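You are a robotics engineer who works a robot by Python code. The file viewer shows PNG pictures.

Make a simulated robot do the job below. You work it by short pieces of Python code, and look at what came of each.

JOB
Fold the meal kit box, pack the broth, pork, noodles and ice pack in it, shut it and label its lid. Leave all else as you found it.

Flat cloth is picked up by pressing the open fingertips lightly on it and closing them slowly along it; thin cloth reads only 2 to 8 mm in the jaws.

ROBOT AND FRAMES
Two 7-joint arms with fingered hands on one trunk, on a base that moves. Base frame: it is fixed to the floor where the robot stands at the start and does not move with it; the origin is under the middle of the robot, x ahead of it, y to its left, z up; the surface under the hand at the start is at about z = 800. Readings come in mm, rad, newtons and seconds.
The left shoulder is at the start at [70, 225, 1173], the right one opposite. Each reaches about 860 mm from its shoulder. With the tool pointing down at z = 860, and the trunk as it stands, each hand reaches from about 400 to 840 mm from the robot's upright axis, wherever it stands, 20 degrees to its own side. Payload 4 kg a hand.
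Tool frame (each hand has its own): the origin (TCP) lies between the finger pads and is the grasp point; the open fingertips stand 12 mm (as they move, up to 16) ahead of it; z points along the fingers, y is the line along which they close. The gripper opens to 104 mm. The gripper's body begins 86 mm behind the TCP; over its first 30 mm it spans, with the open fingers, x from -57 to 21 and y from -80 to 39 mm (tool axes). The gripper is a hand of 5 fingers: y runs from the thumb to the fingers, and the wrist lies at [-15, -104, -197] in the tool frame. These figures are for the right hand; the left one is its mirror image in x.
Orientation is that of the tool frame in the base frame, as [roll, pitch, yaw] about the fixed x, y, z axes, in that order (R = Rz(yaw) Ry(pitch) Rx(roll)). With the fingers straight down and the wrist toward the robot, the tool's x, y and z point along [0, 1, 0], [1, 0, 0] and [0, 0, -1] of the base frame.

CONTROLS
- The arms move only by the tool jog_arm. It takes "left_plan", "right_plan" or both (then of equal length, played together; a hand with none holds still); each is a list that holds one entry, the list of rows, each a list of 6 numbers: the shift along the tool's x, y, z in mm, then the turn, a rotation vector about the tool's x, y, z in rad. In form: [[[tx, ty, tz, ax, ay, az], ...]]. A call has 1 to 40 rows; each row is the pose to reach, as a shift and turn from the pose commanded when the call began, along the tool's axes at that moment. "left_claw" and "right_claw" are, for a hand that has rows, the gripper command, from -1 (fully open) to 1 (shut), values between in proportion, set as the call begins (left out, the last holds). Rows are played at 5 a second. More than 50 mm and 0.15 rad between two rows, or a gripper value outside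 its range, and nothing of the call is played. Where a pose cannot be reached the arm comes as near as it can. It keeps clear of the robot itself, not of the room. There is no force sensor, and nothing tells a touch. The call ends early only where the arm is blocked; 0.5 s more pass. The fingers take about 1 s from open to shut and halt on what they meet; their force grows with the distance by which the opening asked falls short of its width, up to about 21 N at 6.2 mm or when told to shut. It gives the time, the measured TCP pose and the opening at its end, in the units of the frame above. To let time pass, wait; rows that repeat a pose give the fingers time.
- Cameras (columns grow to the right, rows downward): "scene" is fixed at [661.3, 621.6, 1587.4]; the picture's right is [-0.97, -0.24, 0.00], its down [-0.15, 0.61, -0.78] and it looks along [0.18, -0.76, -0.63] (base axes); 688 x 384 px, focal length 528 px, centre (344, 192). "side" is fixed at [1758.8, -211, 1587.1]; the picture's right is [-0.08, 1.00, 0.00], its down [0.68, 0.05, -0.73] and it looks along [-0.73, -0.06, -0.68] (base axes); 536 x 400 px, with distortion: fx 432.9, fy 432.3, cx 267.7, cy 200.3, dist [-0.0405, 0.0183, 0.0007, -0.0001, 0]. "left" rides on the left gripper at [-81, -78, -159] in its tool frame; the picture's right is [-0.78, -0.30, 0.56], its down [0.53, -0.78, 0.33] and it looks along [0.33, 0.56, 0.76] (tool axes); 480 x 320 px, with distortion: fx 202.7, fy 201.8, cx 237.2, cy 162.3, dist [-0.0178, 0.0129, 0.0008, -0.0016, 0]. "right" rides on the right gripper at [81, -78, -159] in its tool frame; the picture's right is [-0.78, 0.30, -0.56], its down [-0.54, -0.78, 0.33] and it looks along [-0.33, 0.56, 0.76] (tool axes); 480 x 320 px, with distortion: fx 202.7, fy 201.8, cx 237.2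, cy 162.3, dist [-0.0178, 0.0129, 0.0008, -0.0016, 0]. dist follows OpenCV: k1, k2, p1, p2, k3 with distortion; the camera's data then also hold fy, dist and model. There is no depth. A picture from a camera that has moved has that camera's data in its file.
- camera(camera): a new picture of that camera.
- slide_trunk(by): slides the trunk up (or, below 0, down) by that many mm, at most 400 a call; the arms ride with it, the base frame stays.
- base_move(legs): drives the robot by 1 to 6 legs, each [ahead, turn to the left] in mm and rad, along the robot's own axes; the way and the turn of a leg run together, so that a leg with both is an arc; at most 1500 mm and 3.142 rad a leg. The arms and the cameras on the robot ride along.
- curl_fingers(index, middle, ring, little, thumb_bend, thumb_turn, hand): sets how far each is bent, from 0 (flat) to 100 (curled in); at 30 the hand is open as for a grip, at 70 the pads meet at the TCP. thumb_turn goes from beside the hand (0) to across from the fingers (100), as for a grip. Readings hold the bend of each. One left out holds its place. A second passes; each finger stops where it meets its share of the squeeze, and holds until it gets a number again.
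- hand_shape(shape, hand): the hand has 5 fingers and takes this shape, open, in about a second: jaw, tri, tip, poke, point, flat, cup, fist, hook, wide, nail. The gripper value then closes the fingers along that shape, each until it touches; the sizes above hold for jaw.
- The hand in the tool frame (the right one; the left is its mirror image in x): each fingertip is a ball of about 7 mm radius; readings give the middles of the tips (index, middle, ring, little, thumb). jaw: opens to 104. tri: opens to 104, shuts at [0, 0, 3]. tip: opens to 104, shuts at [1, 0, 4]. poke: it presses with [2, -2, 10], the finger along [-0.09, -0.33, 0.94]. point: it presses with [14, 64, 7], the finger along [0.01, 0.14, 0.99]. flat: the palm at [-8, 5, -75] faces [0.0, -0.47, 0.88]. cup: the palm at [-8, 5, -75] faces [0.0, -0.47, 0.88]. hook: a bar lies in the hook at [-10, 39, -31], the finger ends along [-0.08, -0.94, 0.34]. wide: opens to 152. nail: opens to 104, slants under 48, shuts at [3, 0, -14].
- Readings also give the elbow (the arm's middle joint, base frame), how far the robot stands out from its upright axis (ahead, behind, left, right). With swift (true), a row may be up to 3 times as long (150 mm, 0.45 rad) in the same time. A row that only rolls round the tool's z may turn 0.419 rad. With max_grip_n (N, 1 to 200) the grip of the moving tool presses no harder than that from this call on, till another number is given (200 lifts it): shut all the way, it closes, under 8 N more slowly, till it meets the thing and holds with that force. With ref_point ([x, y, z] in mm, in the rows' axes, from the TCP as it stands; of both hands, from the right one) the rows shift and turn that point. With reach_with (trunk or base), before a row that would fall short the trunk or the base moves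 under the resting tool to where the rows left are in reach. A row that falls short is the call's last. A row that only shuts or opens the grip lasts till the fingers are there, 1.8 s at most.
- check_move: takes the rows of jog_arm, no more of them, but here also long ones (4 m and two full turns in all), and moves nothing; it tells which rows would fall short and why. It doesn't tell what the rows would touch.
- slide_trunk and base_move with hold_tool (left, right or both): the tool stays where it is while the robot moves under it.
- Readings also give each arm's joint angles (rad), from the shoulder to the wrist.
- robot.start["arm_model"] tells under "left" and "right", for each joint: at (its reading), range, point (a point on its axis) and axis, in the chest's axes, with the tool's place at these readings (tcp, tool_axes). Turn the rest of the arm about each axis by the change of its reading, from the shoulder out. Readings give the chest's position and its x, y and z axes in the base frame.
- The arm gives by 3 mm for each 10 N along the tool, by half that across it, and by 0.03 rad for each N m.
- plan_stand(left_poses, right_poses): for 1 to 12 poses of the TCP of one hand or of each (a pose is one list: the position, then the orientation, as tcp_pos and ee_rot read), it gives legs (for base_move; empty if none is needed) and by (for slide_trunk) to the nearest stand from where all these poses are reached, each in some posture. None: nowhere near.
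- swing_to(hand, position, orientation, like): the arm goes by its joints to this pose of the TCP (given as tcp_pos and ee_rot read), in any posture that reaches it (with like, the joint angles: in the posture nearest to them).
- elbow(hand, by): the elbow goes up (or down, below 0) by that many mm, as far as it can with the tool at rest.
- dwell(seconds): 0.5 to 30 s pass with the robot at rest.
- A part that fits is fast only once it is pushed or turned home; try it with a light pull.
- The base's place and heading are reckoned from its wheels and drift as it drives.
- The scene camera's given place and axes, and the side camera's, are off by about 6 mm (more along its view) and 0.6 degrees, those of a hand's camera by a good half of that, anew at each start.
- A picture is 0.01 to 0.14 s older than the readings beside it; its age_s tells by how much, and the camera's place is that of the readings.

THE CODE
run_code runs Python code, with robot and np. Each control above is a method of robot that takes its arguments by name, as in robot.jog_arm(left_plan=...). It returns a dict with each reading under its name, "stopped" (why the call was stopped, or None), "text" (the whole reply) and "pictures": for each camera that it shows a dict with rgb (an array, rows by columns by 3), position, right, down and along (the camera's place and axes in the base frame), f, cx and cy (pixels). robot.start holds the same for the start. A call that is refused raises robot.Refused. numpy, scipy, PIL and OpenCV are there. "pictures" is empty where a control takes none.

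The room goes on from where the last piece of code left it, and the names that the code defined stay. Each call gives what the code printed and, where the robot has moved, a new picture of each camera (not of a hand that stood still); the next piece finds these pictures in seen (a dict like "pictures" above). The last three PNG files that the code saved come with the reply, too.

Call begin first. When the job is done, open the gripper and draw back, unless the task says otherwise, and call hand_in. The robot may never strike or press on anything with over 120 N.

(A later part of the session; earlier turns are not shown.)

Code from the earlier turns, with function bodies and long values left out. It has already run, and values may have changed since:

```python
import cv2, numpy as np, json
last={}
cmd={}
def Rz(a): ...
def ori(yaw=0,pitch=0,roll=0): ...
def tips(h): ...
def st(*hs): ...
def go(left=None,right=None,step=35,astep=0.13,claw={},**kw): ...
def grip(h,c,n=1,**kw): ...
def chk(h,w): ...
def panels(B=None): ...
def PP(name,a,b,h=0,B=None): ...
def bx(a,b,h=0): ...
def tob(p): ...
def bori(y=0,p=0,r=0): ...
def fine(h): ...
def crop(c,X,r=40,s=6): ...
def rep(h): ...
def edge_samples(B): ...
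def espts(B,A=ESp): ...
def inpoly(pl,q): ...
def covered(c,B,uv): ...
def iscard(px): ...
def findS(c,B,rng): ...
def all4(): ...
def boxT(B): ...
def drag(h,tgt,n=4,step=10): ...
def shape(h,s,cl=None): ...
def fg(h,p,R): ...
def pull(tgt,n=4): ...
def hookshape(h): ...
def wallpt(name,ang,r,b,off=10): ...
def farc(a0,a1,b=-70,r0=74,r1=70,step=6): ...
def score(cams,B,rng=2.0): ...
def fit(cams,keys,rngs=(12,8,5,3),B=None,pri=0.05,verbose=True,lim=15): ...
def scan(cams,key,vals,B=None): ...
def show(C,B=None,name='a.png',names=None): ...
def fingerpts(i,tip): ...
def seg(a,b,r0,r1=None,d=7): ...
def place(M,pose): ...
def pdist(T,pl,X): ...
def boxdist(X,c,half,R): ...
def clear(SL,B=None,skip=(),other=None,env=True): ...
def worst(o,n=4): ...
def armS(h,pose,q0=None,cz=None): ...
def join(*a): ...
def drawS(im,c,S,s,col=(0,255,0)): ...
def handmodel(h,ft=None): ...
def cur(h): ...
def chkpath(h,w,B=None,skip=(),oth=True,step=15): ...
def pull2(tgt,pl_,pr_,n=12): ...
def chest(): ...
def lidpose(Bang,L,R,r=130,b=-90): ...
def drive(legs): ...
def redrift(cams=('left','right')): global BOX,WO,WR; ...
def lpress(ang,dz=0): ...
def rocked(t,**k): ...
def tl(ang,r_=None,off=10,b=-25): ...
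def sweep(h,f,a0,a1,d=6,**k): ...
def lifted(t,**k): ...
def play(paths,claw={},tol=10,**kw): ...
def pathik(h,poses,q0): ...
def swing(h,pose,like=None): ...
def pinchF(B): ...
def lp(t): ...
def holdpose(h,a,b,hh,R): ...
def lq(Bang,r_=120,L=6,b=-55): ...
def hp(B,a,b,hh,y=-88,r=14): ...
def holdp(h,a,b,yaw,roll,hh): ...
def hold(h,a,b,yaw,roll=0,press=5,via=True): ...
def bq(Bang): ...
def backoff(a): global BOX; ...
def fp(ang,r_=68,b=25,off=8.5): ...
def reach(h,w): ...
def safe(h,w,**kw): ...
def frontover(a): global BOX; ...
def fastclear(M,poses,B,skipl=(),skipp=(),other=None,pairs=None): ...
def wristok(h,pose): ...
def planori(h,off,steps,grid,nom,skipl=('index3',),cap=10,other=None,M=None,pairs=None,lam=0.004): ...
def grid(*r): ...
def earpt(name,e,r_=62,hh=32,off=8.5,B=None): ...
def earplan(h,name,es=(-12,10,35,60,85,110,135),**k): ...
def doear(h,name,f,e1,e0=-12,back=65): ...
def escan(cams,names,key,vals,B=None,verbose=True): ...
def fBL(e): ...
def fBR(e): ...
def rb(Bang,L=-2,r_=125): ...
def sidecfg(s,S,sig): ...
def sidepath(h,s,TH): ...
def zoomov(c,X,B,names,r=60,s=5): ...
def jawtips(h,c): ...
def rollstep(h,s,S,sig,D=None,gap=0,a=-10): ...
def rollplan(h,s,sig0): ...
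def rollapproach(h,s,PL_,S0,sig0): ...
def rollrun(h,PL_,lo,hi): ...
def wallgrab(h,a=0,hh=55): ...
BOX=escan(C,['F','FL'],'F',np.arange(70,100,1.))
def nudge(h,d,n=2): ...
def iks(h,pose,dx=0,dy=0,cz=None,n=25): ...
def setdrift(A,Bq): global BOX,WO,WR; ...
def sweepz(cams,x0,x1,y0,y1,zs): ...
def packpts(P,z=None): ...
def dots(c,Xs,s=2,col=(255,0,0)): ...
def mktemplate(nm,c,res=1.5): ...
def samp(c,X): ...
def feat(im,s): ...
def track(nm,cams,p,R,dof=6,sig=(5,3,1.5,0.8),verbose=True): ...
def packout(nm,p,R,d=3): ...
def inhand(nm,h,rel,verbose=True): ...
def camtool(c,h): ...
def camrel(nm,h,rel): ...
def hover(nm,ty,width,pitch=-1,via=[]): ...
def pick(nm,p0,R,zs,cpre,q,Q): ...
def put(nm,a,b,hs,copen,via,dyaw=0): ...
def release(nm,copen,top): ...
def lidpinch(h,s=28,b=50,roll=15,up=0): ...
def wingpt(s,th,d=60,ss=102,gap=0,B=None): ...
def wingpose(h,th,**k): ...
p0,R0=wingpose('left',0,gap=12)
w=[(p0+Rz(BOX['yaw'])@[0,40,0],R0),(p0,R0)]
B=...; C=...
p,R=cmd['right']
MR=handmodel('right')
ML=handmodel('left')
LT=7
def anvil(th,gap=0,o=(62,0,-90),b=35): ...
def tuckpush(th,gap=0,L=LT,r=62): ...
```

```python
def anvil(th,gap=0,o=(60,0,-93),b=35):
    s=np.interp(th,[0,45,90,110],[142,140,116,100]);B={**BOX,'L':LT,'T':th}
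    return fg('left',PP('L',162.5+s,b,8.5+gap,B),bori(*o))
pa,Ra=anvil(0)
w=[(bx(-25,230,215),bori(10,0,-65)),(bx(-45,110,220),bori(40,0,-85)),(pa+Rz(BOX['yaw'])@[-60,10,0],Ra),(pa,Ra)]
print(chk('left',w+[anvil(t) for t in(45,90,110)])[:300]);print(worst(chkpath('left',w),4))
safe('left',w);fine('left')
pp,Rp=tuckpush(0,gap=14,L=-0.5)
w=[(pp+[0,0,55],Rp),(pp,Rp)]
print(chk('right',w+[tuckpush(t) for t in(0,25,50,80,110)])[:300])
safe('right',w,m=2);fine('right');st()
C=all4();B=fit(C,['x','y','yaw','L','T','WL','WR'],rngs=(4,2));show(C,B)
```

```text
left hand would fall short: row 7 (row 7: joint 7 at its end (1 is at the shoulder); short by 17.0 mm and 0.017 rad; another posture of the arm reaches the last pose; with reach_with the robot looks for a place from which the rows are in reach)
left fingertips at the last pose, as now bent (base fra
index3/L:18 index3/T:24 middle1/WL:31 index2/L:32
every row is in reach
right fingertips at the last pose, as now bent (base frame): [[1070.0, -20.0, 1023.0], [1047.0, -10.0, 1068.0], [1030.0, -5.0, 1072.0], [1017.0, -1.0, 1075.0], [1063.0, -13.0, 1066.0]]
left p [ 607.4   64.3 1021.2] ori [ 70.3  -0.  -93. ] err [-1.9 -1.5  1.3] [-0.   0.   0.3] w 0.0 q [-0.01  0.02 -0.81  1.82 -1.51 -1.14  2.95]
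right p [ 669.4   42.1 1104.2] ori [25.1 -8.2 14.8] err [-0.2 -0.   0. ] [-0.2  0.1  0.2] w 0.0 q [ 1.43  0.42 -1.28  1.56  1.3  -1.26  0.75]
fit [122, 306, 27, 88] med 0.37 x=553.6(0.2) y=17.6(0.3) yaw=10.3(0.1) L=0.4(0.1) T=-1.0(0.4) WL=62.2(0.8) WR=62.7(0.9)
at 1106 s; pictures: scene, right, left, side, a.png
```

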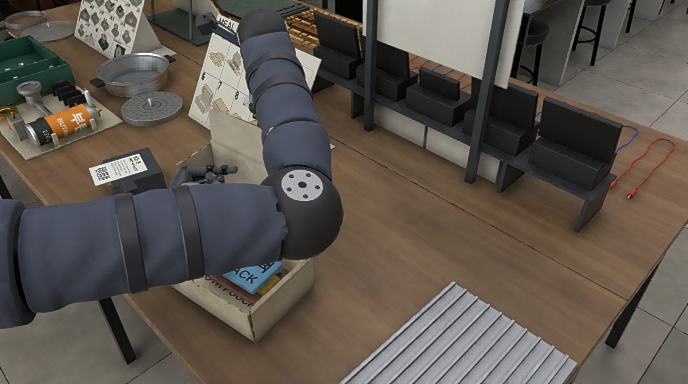

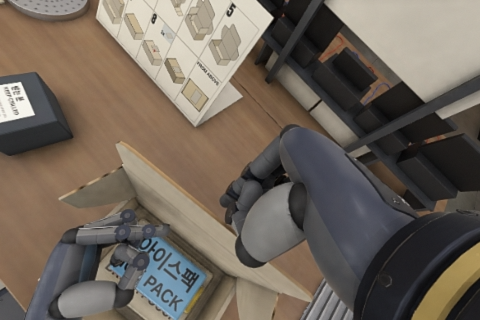

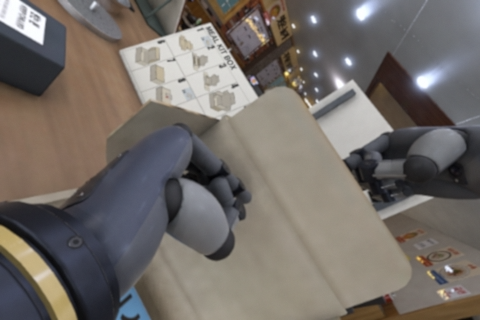

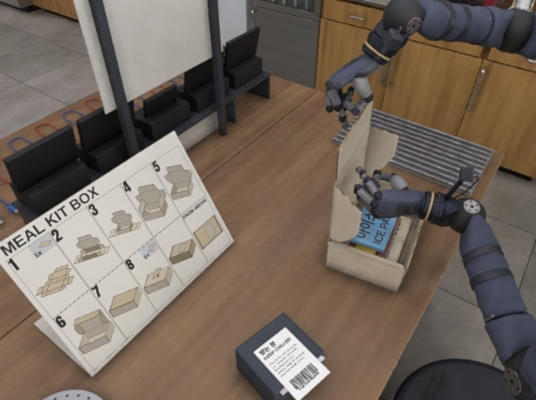

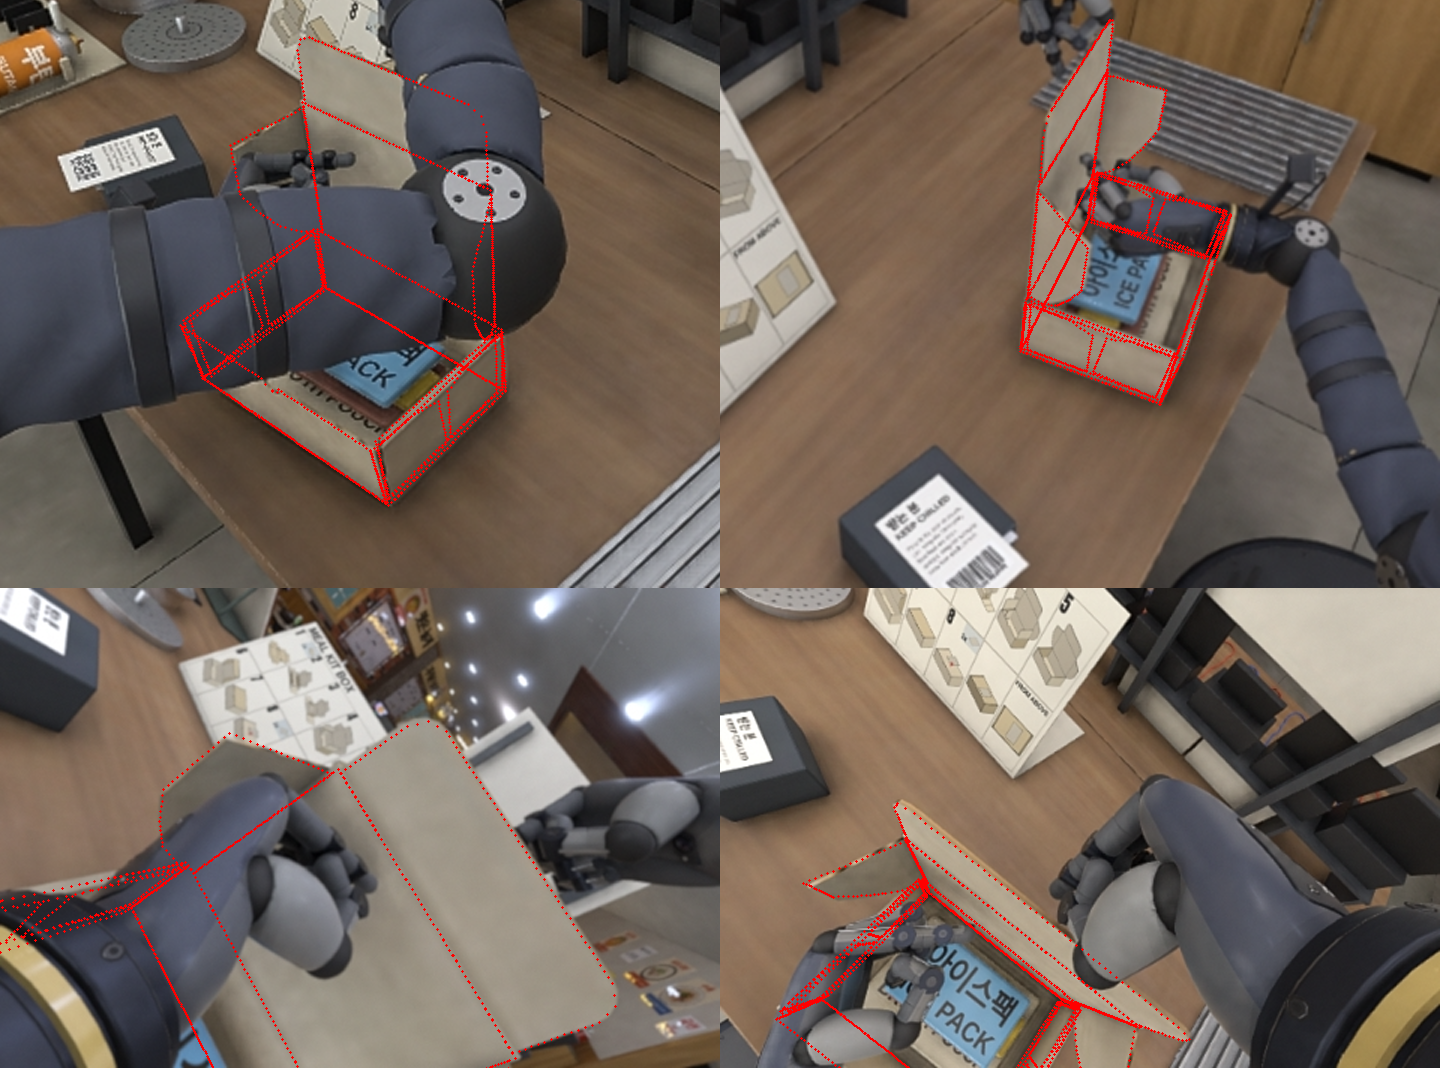

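```python
pfree=(np.array([500,400,1120.]),ori(25,0,-65))
safe('left',[(pa+Rz(BOX['yaw'])@[-60,10,0],Ra),(bx(-45,110,225),bori(40,0,-85)),(bx(-25,230,240),bori(20,0,-70)),pfree])
st('left')
sol=iks('left',pfree,n=25);sol=[s for s in sol if abs(s[1][6])<1.3 and s[1][4]>0];print(sol[:4])
```

```text
Traceback (most recent call last):
  File "code175", line 2, in <module>
    safe('left',[(pa+Rz(BOX['yaw'])@[-60,10,0],Ra),(bx(-45,110,225),bori(40,0,-85)),(bx(-25,230,240),bori(20,0,-70)),pfree])
    ~~~~^^^^^^^^^^^^^^^^^^^^^^^^^^^^^^^^^^^^^^^^^^^^^^^^^^^^^^^^^^^^^^^^^^^^^^^^^^^^^^^^^^^^^^^^^^^^^^^^^^^^^^^^^^^^^^^^^^^^
  File "code86", line 7, in safe
    reach(h,w);_safe(h,w,**kw)
    ~~~~~^^^^^
  File "code86", line 5, in reach
    if not t.startswith('every row is in reach'): raise RuntimeError(t[:500])
                                                  ^^^^^^^^^^^^^^^^^^^^^^^^^^^
RuntimeError: left hand would fall short: row 3, 4 (row 3: joint 4 at its end (1 is at the shoulder); short by 40.0 mm and 0.14 rad; another posture of the arm reaches the last pose; with reach_with the robot looks for a place from which the rows are in reach)
left fingertips at the last pose, as now bent (base frame): [[1421.0, -156.0, 1122.0], [1472.0, -157.0, 1132.0], [1486.0, -155.0, 1121.0], [1497.0, -154.0, 1113.0], [1460.0, -156.0, 1143.0]]
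at 1106 s; pictures: scene, side
```

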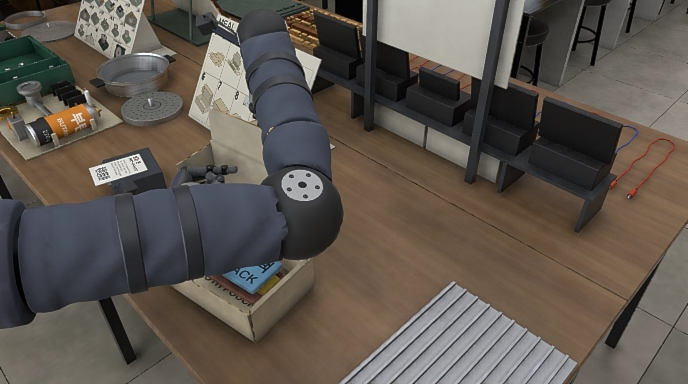

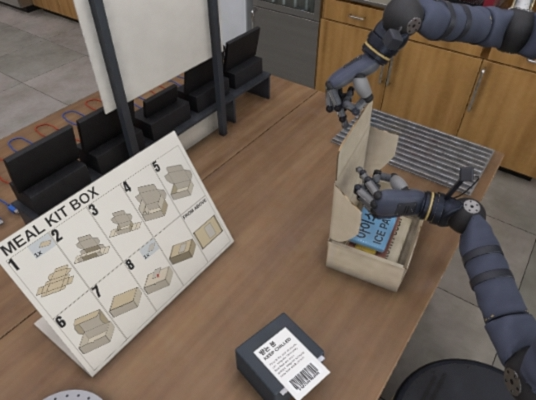

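```python
def anv2(s,o,b=35): return fg('left',PP('L',162.5+s,b,8.5,{**BOX,'L':LT}),bori(*o))
for o in[(60,0,-93),(60,0,-88),(55,-8,-92),(55,8,-92),(60,-10,-88),(52,0,-90),(60,10,-92)]:
    B_={**BOX,'L':LT,'T':108};A=place(ML,anv2(98,o));Pp=place(MR,tuckpush(108))
    print(o,worst(clear(A,B_,(('index3','L'),),Pp),3),chk('left',[anv2(142,o),anv2(120,o),anv2(98,o)])[:110])
```

```text
(60, 0, -93) index2/L:14 middle1/L:16 middle2/L:17 left hand would fall short: row 3 (row 3: joint 7 at its end (1 is at the shoulder); short by 22.0 mm and 0.0 
(60, 0, -88) palm/T:9 index1/T:12 thumb1/T:13 every row is in reach
left fingertips at the last pose, as now bent (base frame): [[1078.0, -84.0, 980.0], [11
(55, -8, -92) thumb1/T:11 index2/L:13 thumb2/T:13 left hand would fall short: row 3 (row 3: joint 7 at its end (1 is at the shoulder); short by 8.0 mm and 0.0 r
(55, 8, -92) middle1/L:11 middle2/L:11 index2/L:12 left hand would fall short: row 3 (row 3: joint 7 at its end (1 is at the shoulder); short by 14.0 mm and 0.0 
(60, -10, -88) thumb1/T:6 thumb2/T:8 palm/T:13 every row is in reach
left fingertips at the last pose, as now bent (base frame): [[1078.0, -84.0, 980.0], [11
(52, 0, -90) middle1/L:10 middle2/L:10 index2/L:12 every row is in reach
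left fingertips at the last pose, as now bent (base frame): [[1078.0, -84.0, 980.0], [11
(60, 10, -92) palm/T:13 index1/T:13 index2/L:14 every row is in reach
left fingertips at the last pose, as now bent (base frame): [[1078.0, -84.0, 980.0], [11
at 1106 s; pictures: scene, side
```

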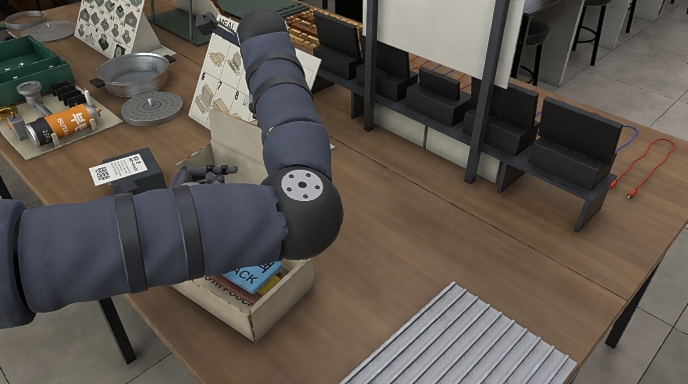

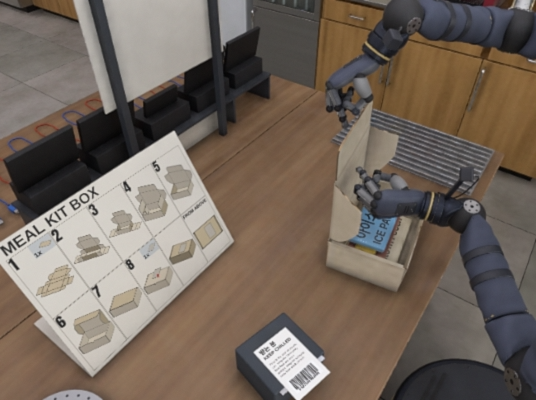

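```python
def anvil(th,gap=0): return anv2(np.interp(th,[0,45,90,110],[142,140,116,98]),(58,6,-89))
reach('left',[anvil(t) for t in(0,45,90,110)])
go(left=anvil(0))
go(right=[tuckpush(0,gap=0,L=0),tuckpush(0,L=LT)],step=8)
def both(fl,fr,a0,a1,d):
    ts=np.linspace(a0,a1,max(1,int(np.ceil(abs(a1-a0)/d)))+1)[1:]
    play({'left':[fl(t) for t in ts],'right':[fr(t) for t in ts]})
both(anvil,tuckpush,0,48,6);print(rep('left'),rep('right'),tob(tips('left'))[0],tob(tips('right'))[0])
C=all4();B={**BOX,'L':LT};B=escan(C,['T'],'T',np.arange(10,60,1.),B);B=fit(C,['x','y','yaw','L','T','B'],B=B,rngs=(5,3,2));show(C,B)
```

```text
[-4.9 -0.8  2. ] [ 1.7 -2.1  3.4] [ 59.52888057  31.87141593 218.68412291] [ 32.3029149    3.49405719 285.28123074]
T 42.0 peak 1.26
fit [41, 337, 10, 111] med 0.37 x=553.8(0.3) y=17.5(0.3) yaw=9.8(0.1) L=8.8(0.5) T=37.1(0.4) B=87.5(0.4)
at 1110 s; pictures: scene, right, left, side, a.png
```

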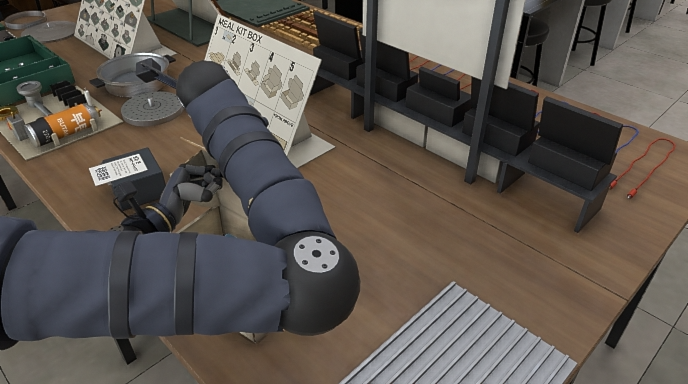

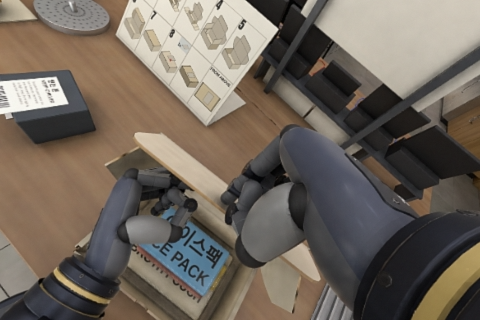

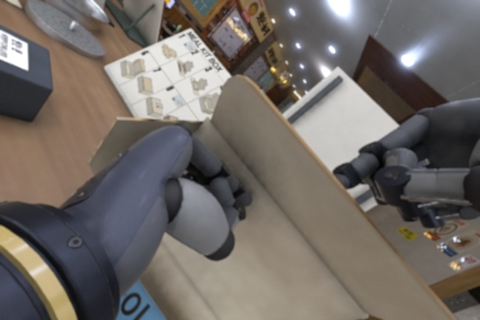

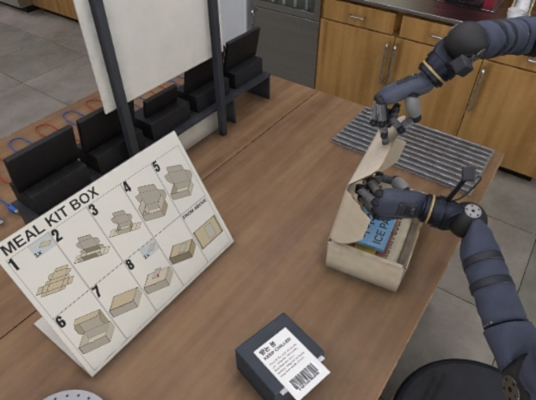

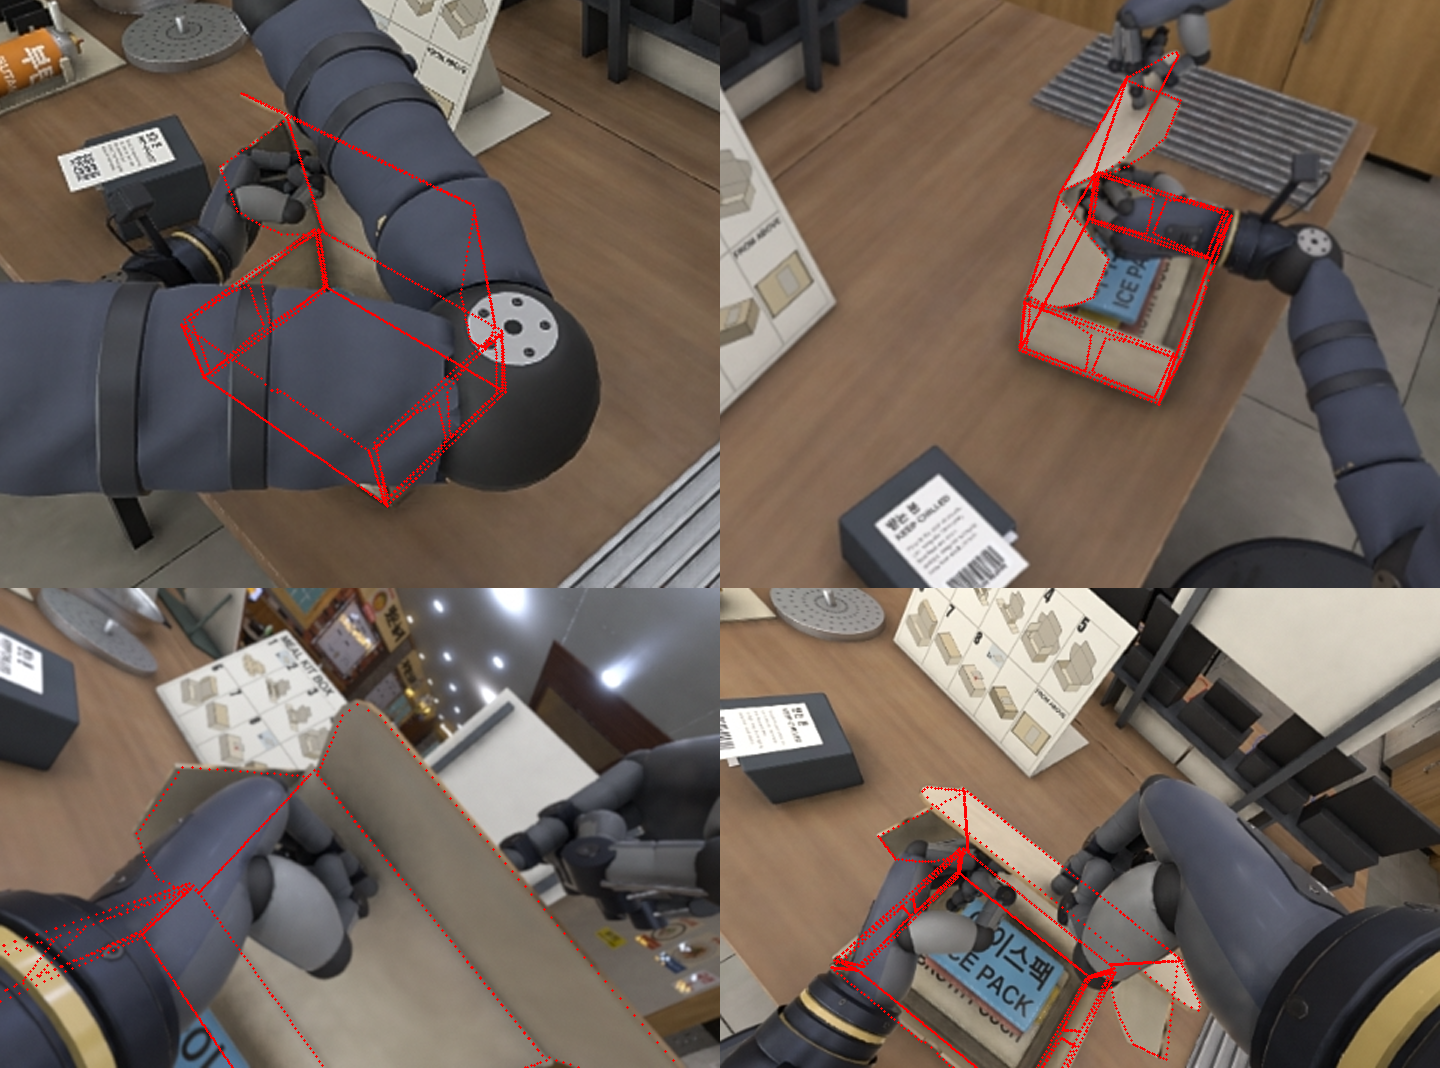

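```python
both(anvil,tuckpush,48,110,6);print(rep('left'),rep('right'),tob(tips('left'))[0],tob(tips('right'))[0])
C=all4();B=escan(C,['T'],'T',np.arange(80,120,1.),B);B=fit(C,['x','y','yaw','L','T'],B=B,rngs=(5,3,2));show(C,B)
```

```text
[-1.1 -1.2  1.1] [-2.1 -0.8  1.8] [ 69.44004675  34.91721843 176.92394418] [  6.75884647   3.23968486 223.6966231 ]
T 100.0 peak 1.19
fit [54, 373, 71, 73] med 0.39 x=554.4(0.3) y=16.7(0.2) yaw=10.2(0.1) L=5.4(0.1) T=93.9(1.5)
at 1113 s; pictures: scene, right, left, side, a.png
```

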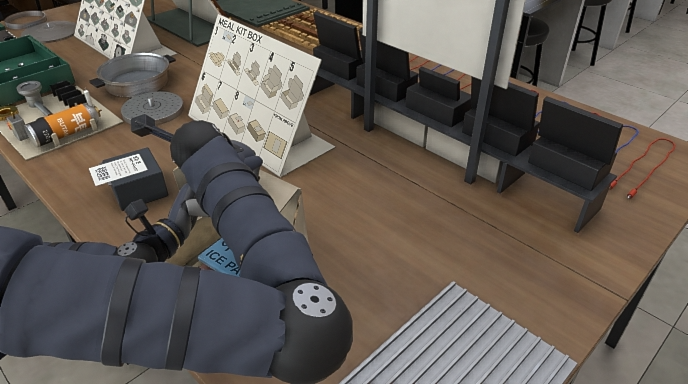

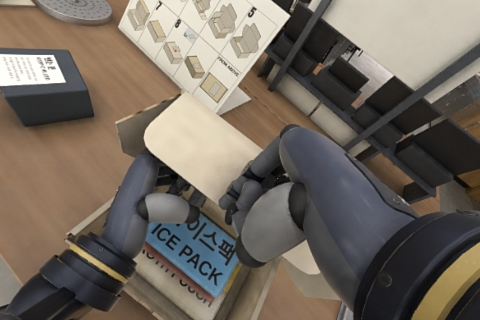

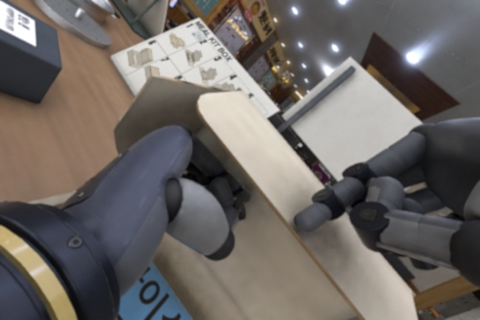

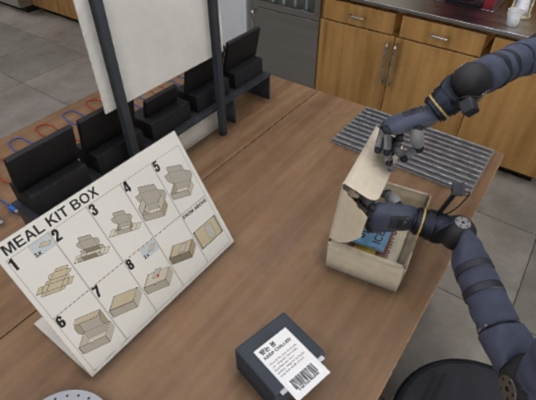

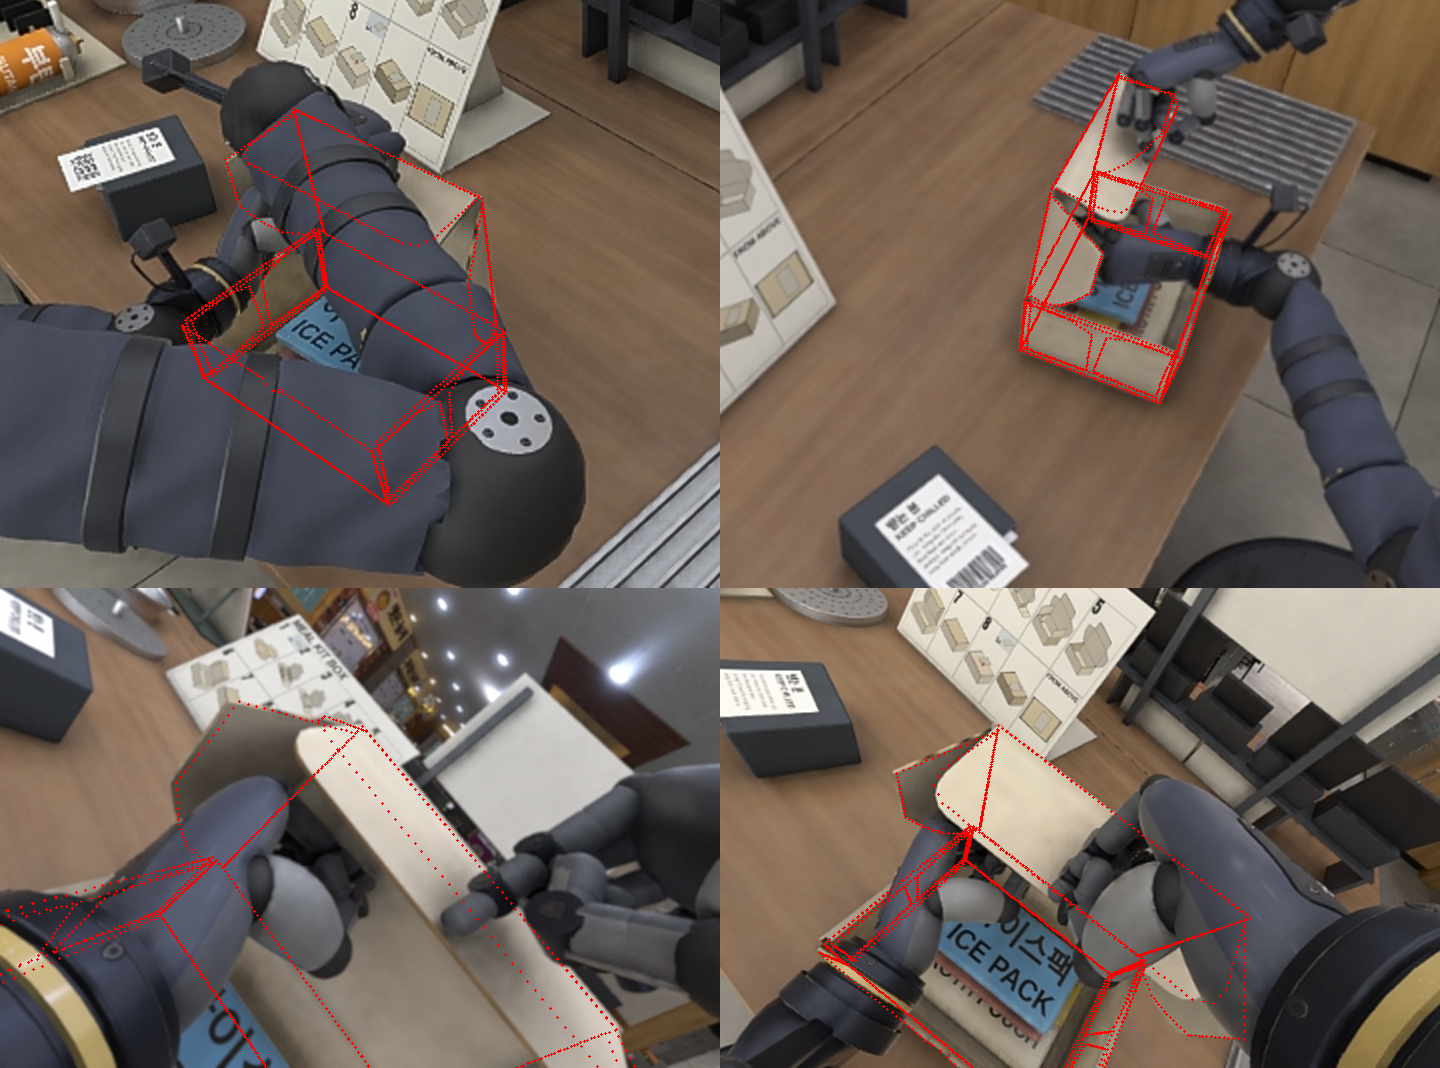

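```python
Bt=escan([C[2]],['T'],'T',np.arange(95,125,1.),B)
sweep('right',tuckpush,110,45,d=10)
p,R=cmd['right'];go(right=[(p+[0,0,40],R)])
BOX.update({k:B[k] for k in('x','y','yaw')});BOX.update(L=2,T=72,WL=62,WR=62)
p,R=cmd['left']
w=[(p+Rz(BOX['yaw'])@[-85,10,15],bori(55,6,-85)),(bx(-55,130,205),bori(30,0,-75)),(bx(-10,250,230),bori(0,0,-55))]
safe('left',w)
safe('right',[(bx(40,-130,360),bori(10,0,25)),(bx(20,-250,270),bori(10,0,35))])
C=all4();B=escan(C,['T'],'T',np.arange(50,100,1.));B=fit(C,['x','y','yaw','L','T','WL','WR','F','B'],B=B,rngs=(5,3,2));show(C,B);st()
```

```text
T 106.0 peak 1.36
T 63.0 peak 1.76
fit [361, 325, 415, 234] med 0.5 x=554.1(0.2) y=18.3(0.2) yaw=10.2(0.1) L=0.7(0.5) T=69.8(0.4) WL=67.4(1.1) WR=67.2(1.5) F=84.9(0.2) B=86.9(0.3)
left p [ 496.8  258.8 1034.1] ori [ 10.    0.1 -54.9] err [-3.3 -2.1  2.1] [ 0.1 -0.  -0.2] w 0.0 q [-1.17  1.37  0.61  2.38  0.55 -0.18  1.74]
right p [ 617.9 -226.  1073.4] ori [20.4  0.3 35. ] err [-0.6 -0.2  1.4] [ 0.  -0.3  0.2] w 0.0 q [ 1.01  1.22 -1.02  1.71  1.94 -0.92  0.09]
at 1122 s; pictures: scene, right, left, side, a.png
```

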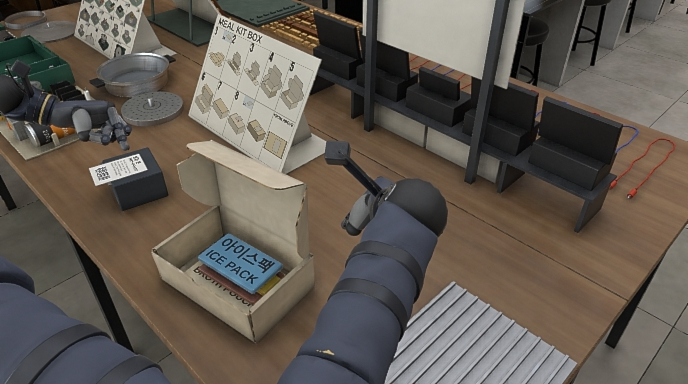

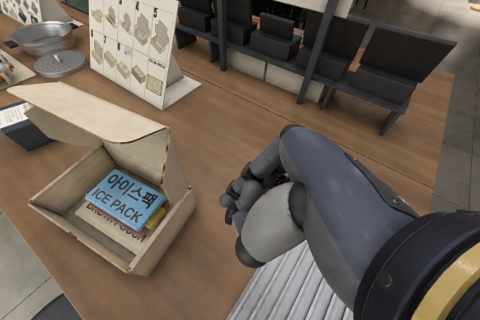

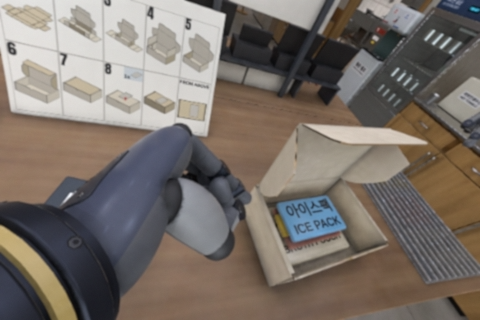

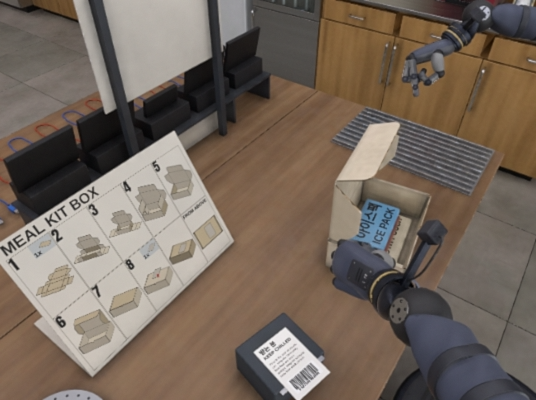

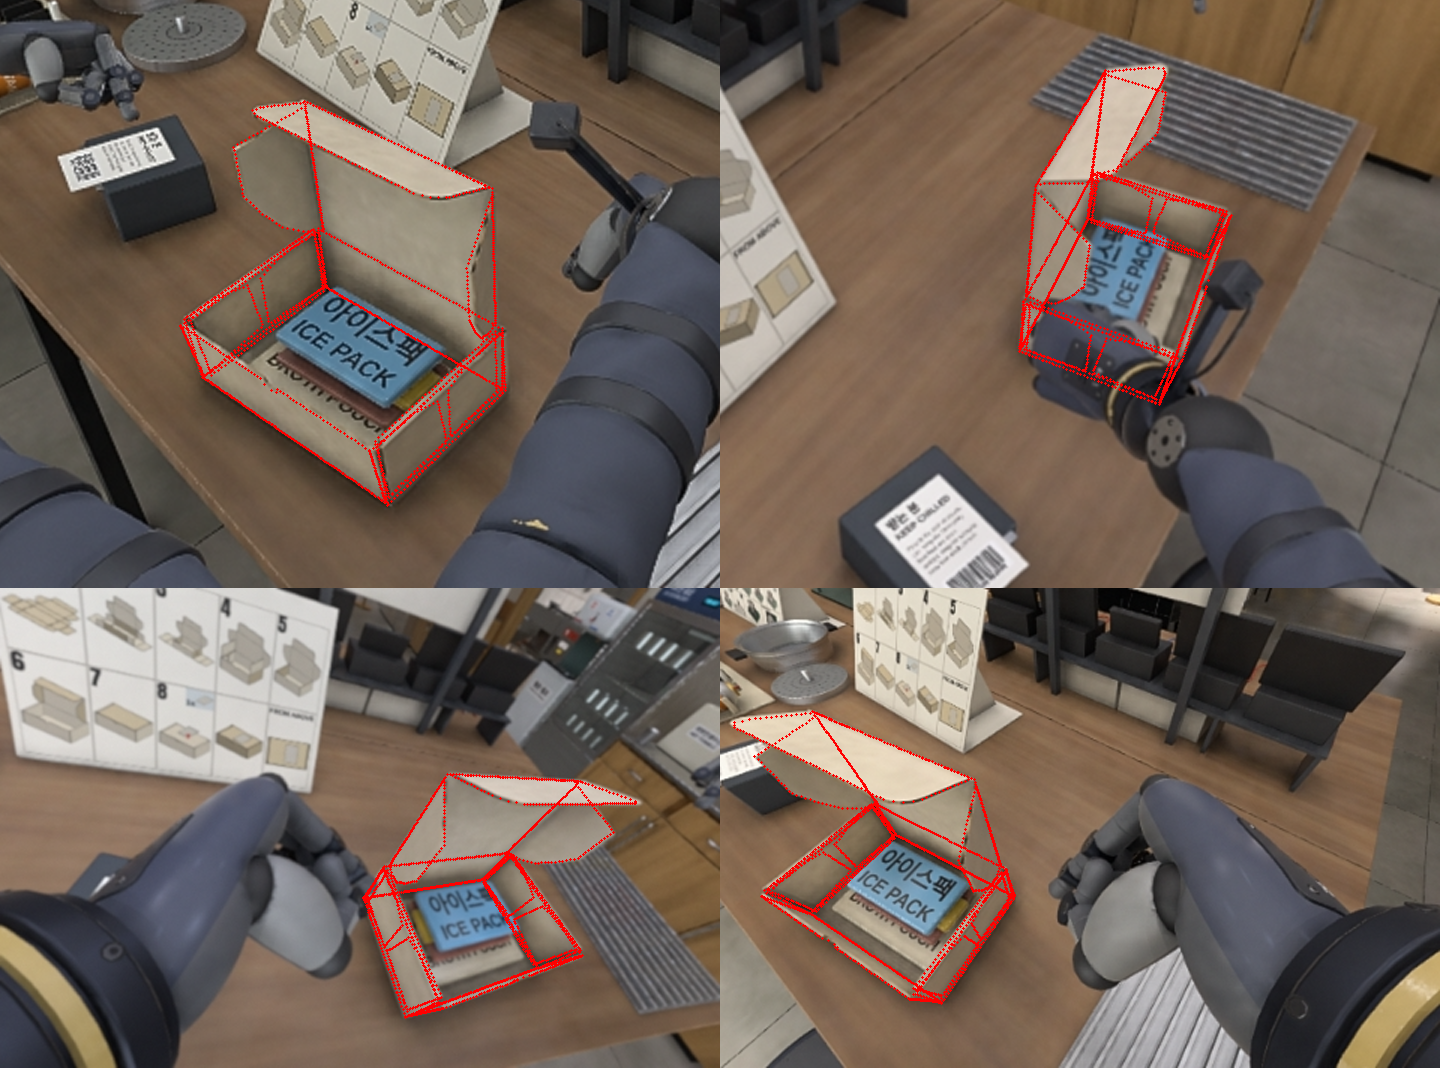

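```python
BOX.update(B)
TT={}
for h in('left','right'):
    TT[h]=shape(h,'tri',0.0);print(h,TT[h].tolist())
MH={h:handmodel(h) for h in TT}
def corner(h,L,th,gapI=0,sT=116,sI=120,bI=24,tilt=18,B=None,up=0):
    s='R' if h=='right' else 'L';m=-1 if h=='right' else 1
    B={**(B or BOX),'L':L,'W'+s:th};ti,tt=TT[h][0],TT[h][4];D=np.linalg.norm(ti-tt)
    I=PP('L',162.5+sI+up,m*(116-bI),-8.5-gapI,B)
    Tf=lambda d:PP('W'+s,162.5+sT+up,m*(116+d),-9.5,B)
    ds=np.arange(10,70,.25);d=ds[np.argmin([abs(np.linalg.norm(Tf(x)-I)-D) for x in ds])];T=Tf(d)
    Rl=panels(B)['L'][0][:3,:3];zd=-Rl[:,0]*np.cos(np.radians(tilt))-m*Rl[:,1]*np.sin(np.radians(tilt))
    def fr(v,z): v=v/np.linalg.norm(v);z=z-v*(z@v);z/=np.linalg.norm(z);return np.c_[np.cross(v,z),v,z]
    R=fr(I-T,zd)@fr(ti-tt,np.array([0,0,1.])).T
    return (I-R@ti,R),B,d
for h in('right','left'):
    s=h[0].upper();q=None
    for L,th,g in((BOX['L'],56,8),(BOX['L'],96,0),(25,96,0),(45,96,0),(58,96,0)):
        pose,B_,d=corner(h,L,th,g);k=iks(h,pose,n=8)
        e,q,A=armS(h,pose,q0=k[0][1] if k else None)
        print(h,L,th,'d',d,worst(clear(join(place(MH[h],pose),A),B_,(('index3','L'),('thumb3','W'+s))),4),k[:1])
```

```text
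left [[-7.6, 32.3, 4.2], [9.3, 33.6, 3.4], [25.2, -6.4, -55.6], [36.8, -8.5, -61.1], [0.3, -33.6, 2.5]]
right [[8.1, 33.0, 3.5], [-8.5, 33.3, 3.7], [-24.6, -7.0, -54.9], [-36.1, -8.1, -61.0], [0.3, -33.7, 2.9]]
right 0.6579293863579845 56 d 36.75 thumb2/WR:4 index2/L:10 index2/T:11 index1/T:12 [(np.float64(1.0), array([ 1.36,  0.75, -1.53,  1.49,  1.86, -0.88, -0.33]), array([ 409., -397., 1226.]))]
right 0.6579293863579845 96 d 51.75 index2/L:1 index1/T:1 index1/L:1 index2/T:2 [(np.float64(0.73), array([ 1.37,  0.86, -1.58,  1.78,  1.37, -0.74,  0.54]), array([ 385., -423., 1231.]))]
right 25 96 d 51.75 index2/L:1 index1/T:1 index1/L:1 index2/T:2 [(np.float64(0.38), array([ 0.14,  0.5 , -0.25,  2.13,  0.77, -1.02, -0.01]), array([ 220., -337.,  991.]))]
right 45 96 d 51.75 index2/L:1 index1/T:1 index1/L:1 index2/T:2 [(np.float64(0.37), array([-0.07,  0.83, -0.5 ,  2.14,  0.26, -0.24,  0.42]), array([ 160., -418., 1046.]))]
right 58 96 d 51.75 index2/L:1 index1/L:1 index1/T:1 index2/T:2 [(np.float64(0.5), array([-0.21,  0.76, -0.49,  2.01,  0.7 ,  0.15, -0.26]), array([ 125., -401., 1033.]))]
left 0.6579293863579845 56 d 36.0 thumb2/WL:4 index2/L:8 index2/T:9 index1/T:9 [(np.float64(0.59), array([ 1.3 ,  0.93, -1.52,  1.92,  1.25, -0.77,  0.54]), array([ 386.,  517., 1223.]))]
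left 0.6579293863579845 96 d 50.75 index2/L:-1 index1/T:-1 index1/L:-1 index2/T:-0 [(np.float64(0.4), array([ 1.74,  0.84, -2.09,  2.11,  0.73, -0.76,  1.69]), array([ 413.,  496., 1308.]))]
left 25 96 d 50.75 index2/L:-1 index1/T:-1 index1/L:-1 index2/T:-0 [(np.float64(0.14), array([-0.17, -0.09, -0.18,  2.37,  0.06, -1.16, -0.02]), array([137., 236., 951.]))]
left 45 96 d 50.75 index2/L:-1 index1/T:-1 index1/L:-1 index2/T:-0 [(np.float64(0.2), array([ 0.35,  0.84, -1.34,  2.31,  2.29,  1.15, -1.63]), array([ 266.,  498., 1058.]))]
left 58 96 d 50.75 index2/L:-1 index1/L:-1 index1/T:-1 index2/T:-0 [(np.float64(0.37), array([-0.57,  0.13, -0.35,  2.14,  1.28,  0.13, -1.46]), array([ 14., 307., 991.]))]
at 1128 s; pictures: scene, right, left, side
```

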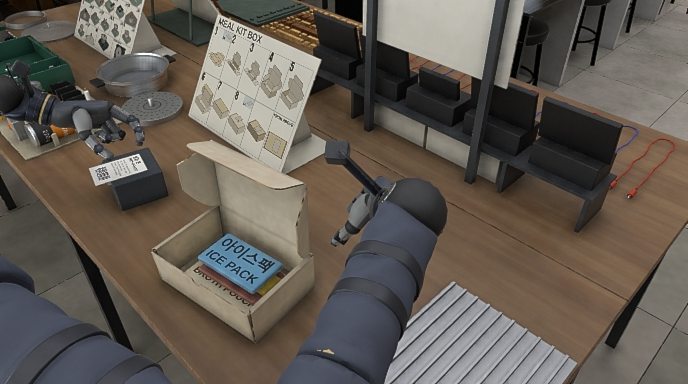

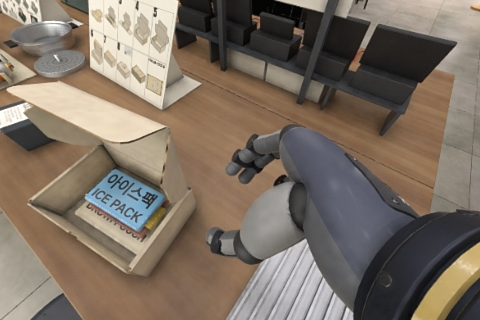

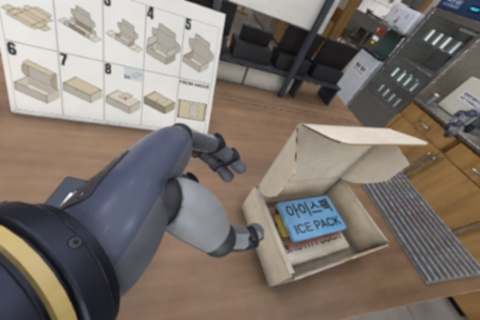

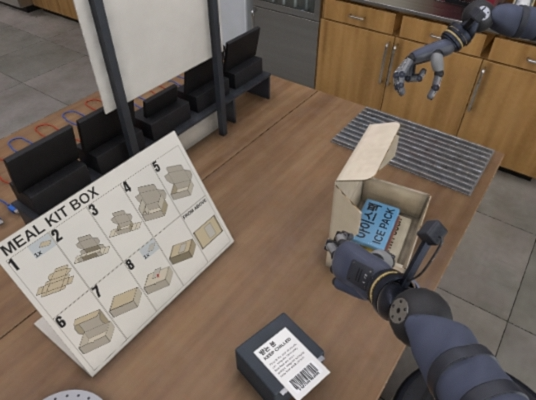

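```python
KC=dict(sT=118,sI=112,tilt=18)
def cp(h,L,th,g=0,up=0): return corner(h,L,th,g,up=up,**KC)[0]
L0=BOX['L']
for h in('right','left'):
    s=h[0].upper()
    for L,th,g in((L0,54,8),(L0,96,0)):
        pose,B_,d=corner(h,L,th,g,**KC);print(h,th,d,worst(clear(place(MH[h],pose),B_,(('index3','L'),('thumb3','W'+s))),4))
pre={}
for h,m in(('right',-1),('left',1)):
    p,R=cp(h,L0,54,8);pre[h]=[(p+Rz(BOX['yaw'])@[12,m*75,45],R),(p+Rz(BOX['yaw'])@[6,m*25,10],R),(p,R)]
    arc=[cp(h,L0,96)]+[cp(h,L,96) for L in(12,24,36,48,58)]
    print(h,chk(h,pre[h]+arc)[:260]);print(worst(chkpath(h,pre[h]),4))
```

```text
right 54 36.5 thumb2/WR:3 index2/L:12 index1/L:15 index1/T:15
right 96 51.5 index2/L:4 middle3/L:5 index1/L:7 thumb2/WR:7
left 54 35.75 thumb2/WL:3 index2/L:10 index1/L:13 index1/T:13
left 96 50.5 index2/L:2 index1/L:4 index1/T:5 index2/T:5
right every row is in reach
right fingertips at the last pose, as now bent (base frame): [[982.0, 23.0, 954.0], [965.0, 23.0, 955.0], [947.0, 92.0, 969.0], [937.0, 97.0, 974.0], [969.0, 71.0, 908.0]]
index3/L:8 thumb3/WR:8 index2/L:12 thumb2/WR:13
left every row is in reach
left fingertips at the last pose, as now bent (base frame): [[1154.0, -39.0, 955.0], [1167.0, -51.0, 956.0], [1226.0, -10.0, 970.0], [1238.0, -14.0, 974.0], [1195.0, -12.0, 908.0]]
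thumb3/WL:8 index3/L:8 index2/L:10 index1/L:13
at 1128 s; pictures: scene, side
```

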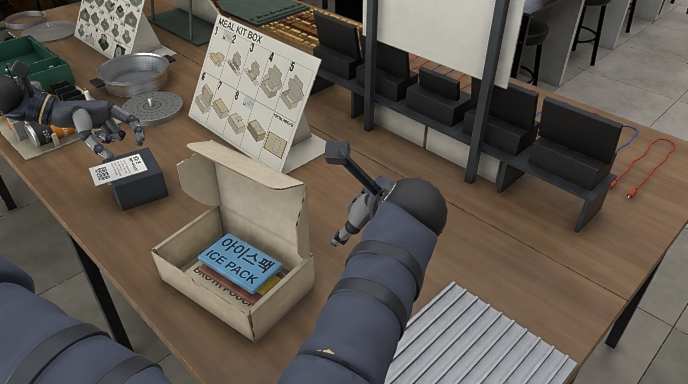

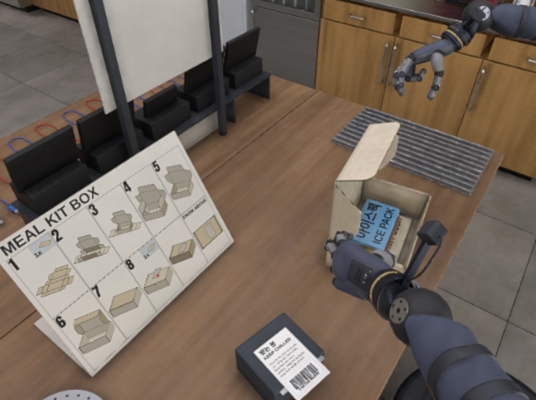

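```python
for h in('right','left'): safe(h,pre[h][:2]);fine(h)
go(left=pre['left'][2],right=pre['right'][2],step=15);print(rep('left'),rep('right'))
gI=lambda t:np.interp(t,[54,75],[8,0])
both(lambda t:cp('left',L0,t,gI(t)),lambda t:cp('right',L0,t,gI(t)),54,97,6)
print(rep('left'),rep('right'))
for h in('left','right'): print(h,tob(tips(h))[[0,4]].round(1).tolist(),tob(cmd[h][0]+TT[h][[0,4]]@cmd[h][1].T).round(1).tolist())
C=all4();B=escan(C,['WL'],'WL',np.arange(80,110,1.));B=escan(C,['WR'],'WR',np.arange(80,110,1.),B);B=fit(C,['x','y','yaw','L','T','WL','WR'],B=B,rngs=(3,2));show(C,B)
for h in('left','right'): print(chk(h,[cp(h,L,97) for L in(12,24,36,48,58)])[:200])
```

```text
[ 0.3 -1.3  0.6] [-0.7 -1.1 -0.5]
[ 0.3  1.1 -0.8] [ 1.  -2.  -0.6]
left [[100.6, 91.6, 191.1], [39.7, 121.6, 199.0]] [[99.6, 92.0, 191.9], [39.6, 119.2, 200.5]]
right [[100.6, -93.9, 191.3], [40.1, -122.8, 199.7]] [[99.6, -92.0, 191.9], [38.7, -119.1, 200.5]]
WL 88.0 peak 1.19
WR 90.0 peak 1.21
fit [146, 203, 128, 152] med 0.47 x=555.1(0.1) y=16.4(0.2) yaw=10.6(0.1) L=5.3(0.1) T=68.7(0.8) WL=84.4(0.6) WR=92.6(0.6)
left hand would fall short: row 2, 3, 4, 5 (row 2: joint 1, 2 at its end (1 is at the shoulder); short by 13.0 mm and 0.105 rad; another posture of the arm reaches the last pose; with reach_with the r
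every row is in reach
right fingertips at the last pose, as now bent (base frame): [[982.0, 23.0, 953.0], [965.0, 22.0, 953.0], [948.0, 92.0, 967.0], [937.0, 96.0, 972.0], [970.0, 70.0, 906.0]]
at 1137 s; pictures: scene, right, left, side, a.png
```

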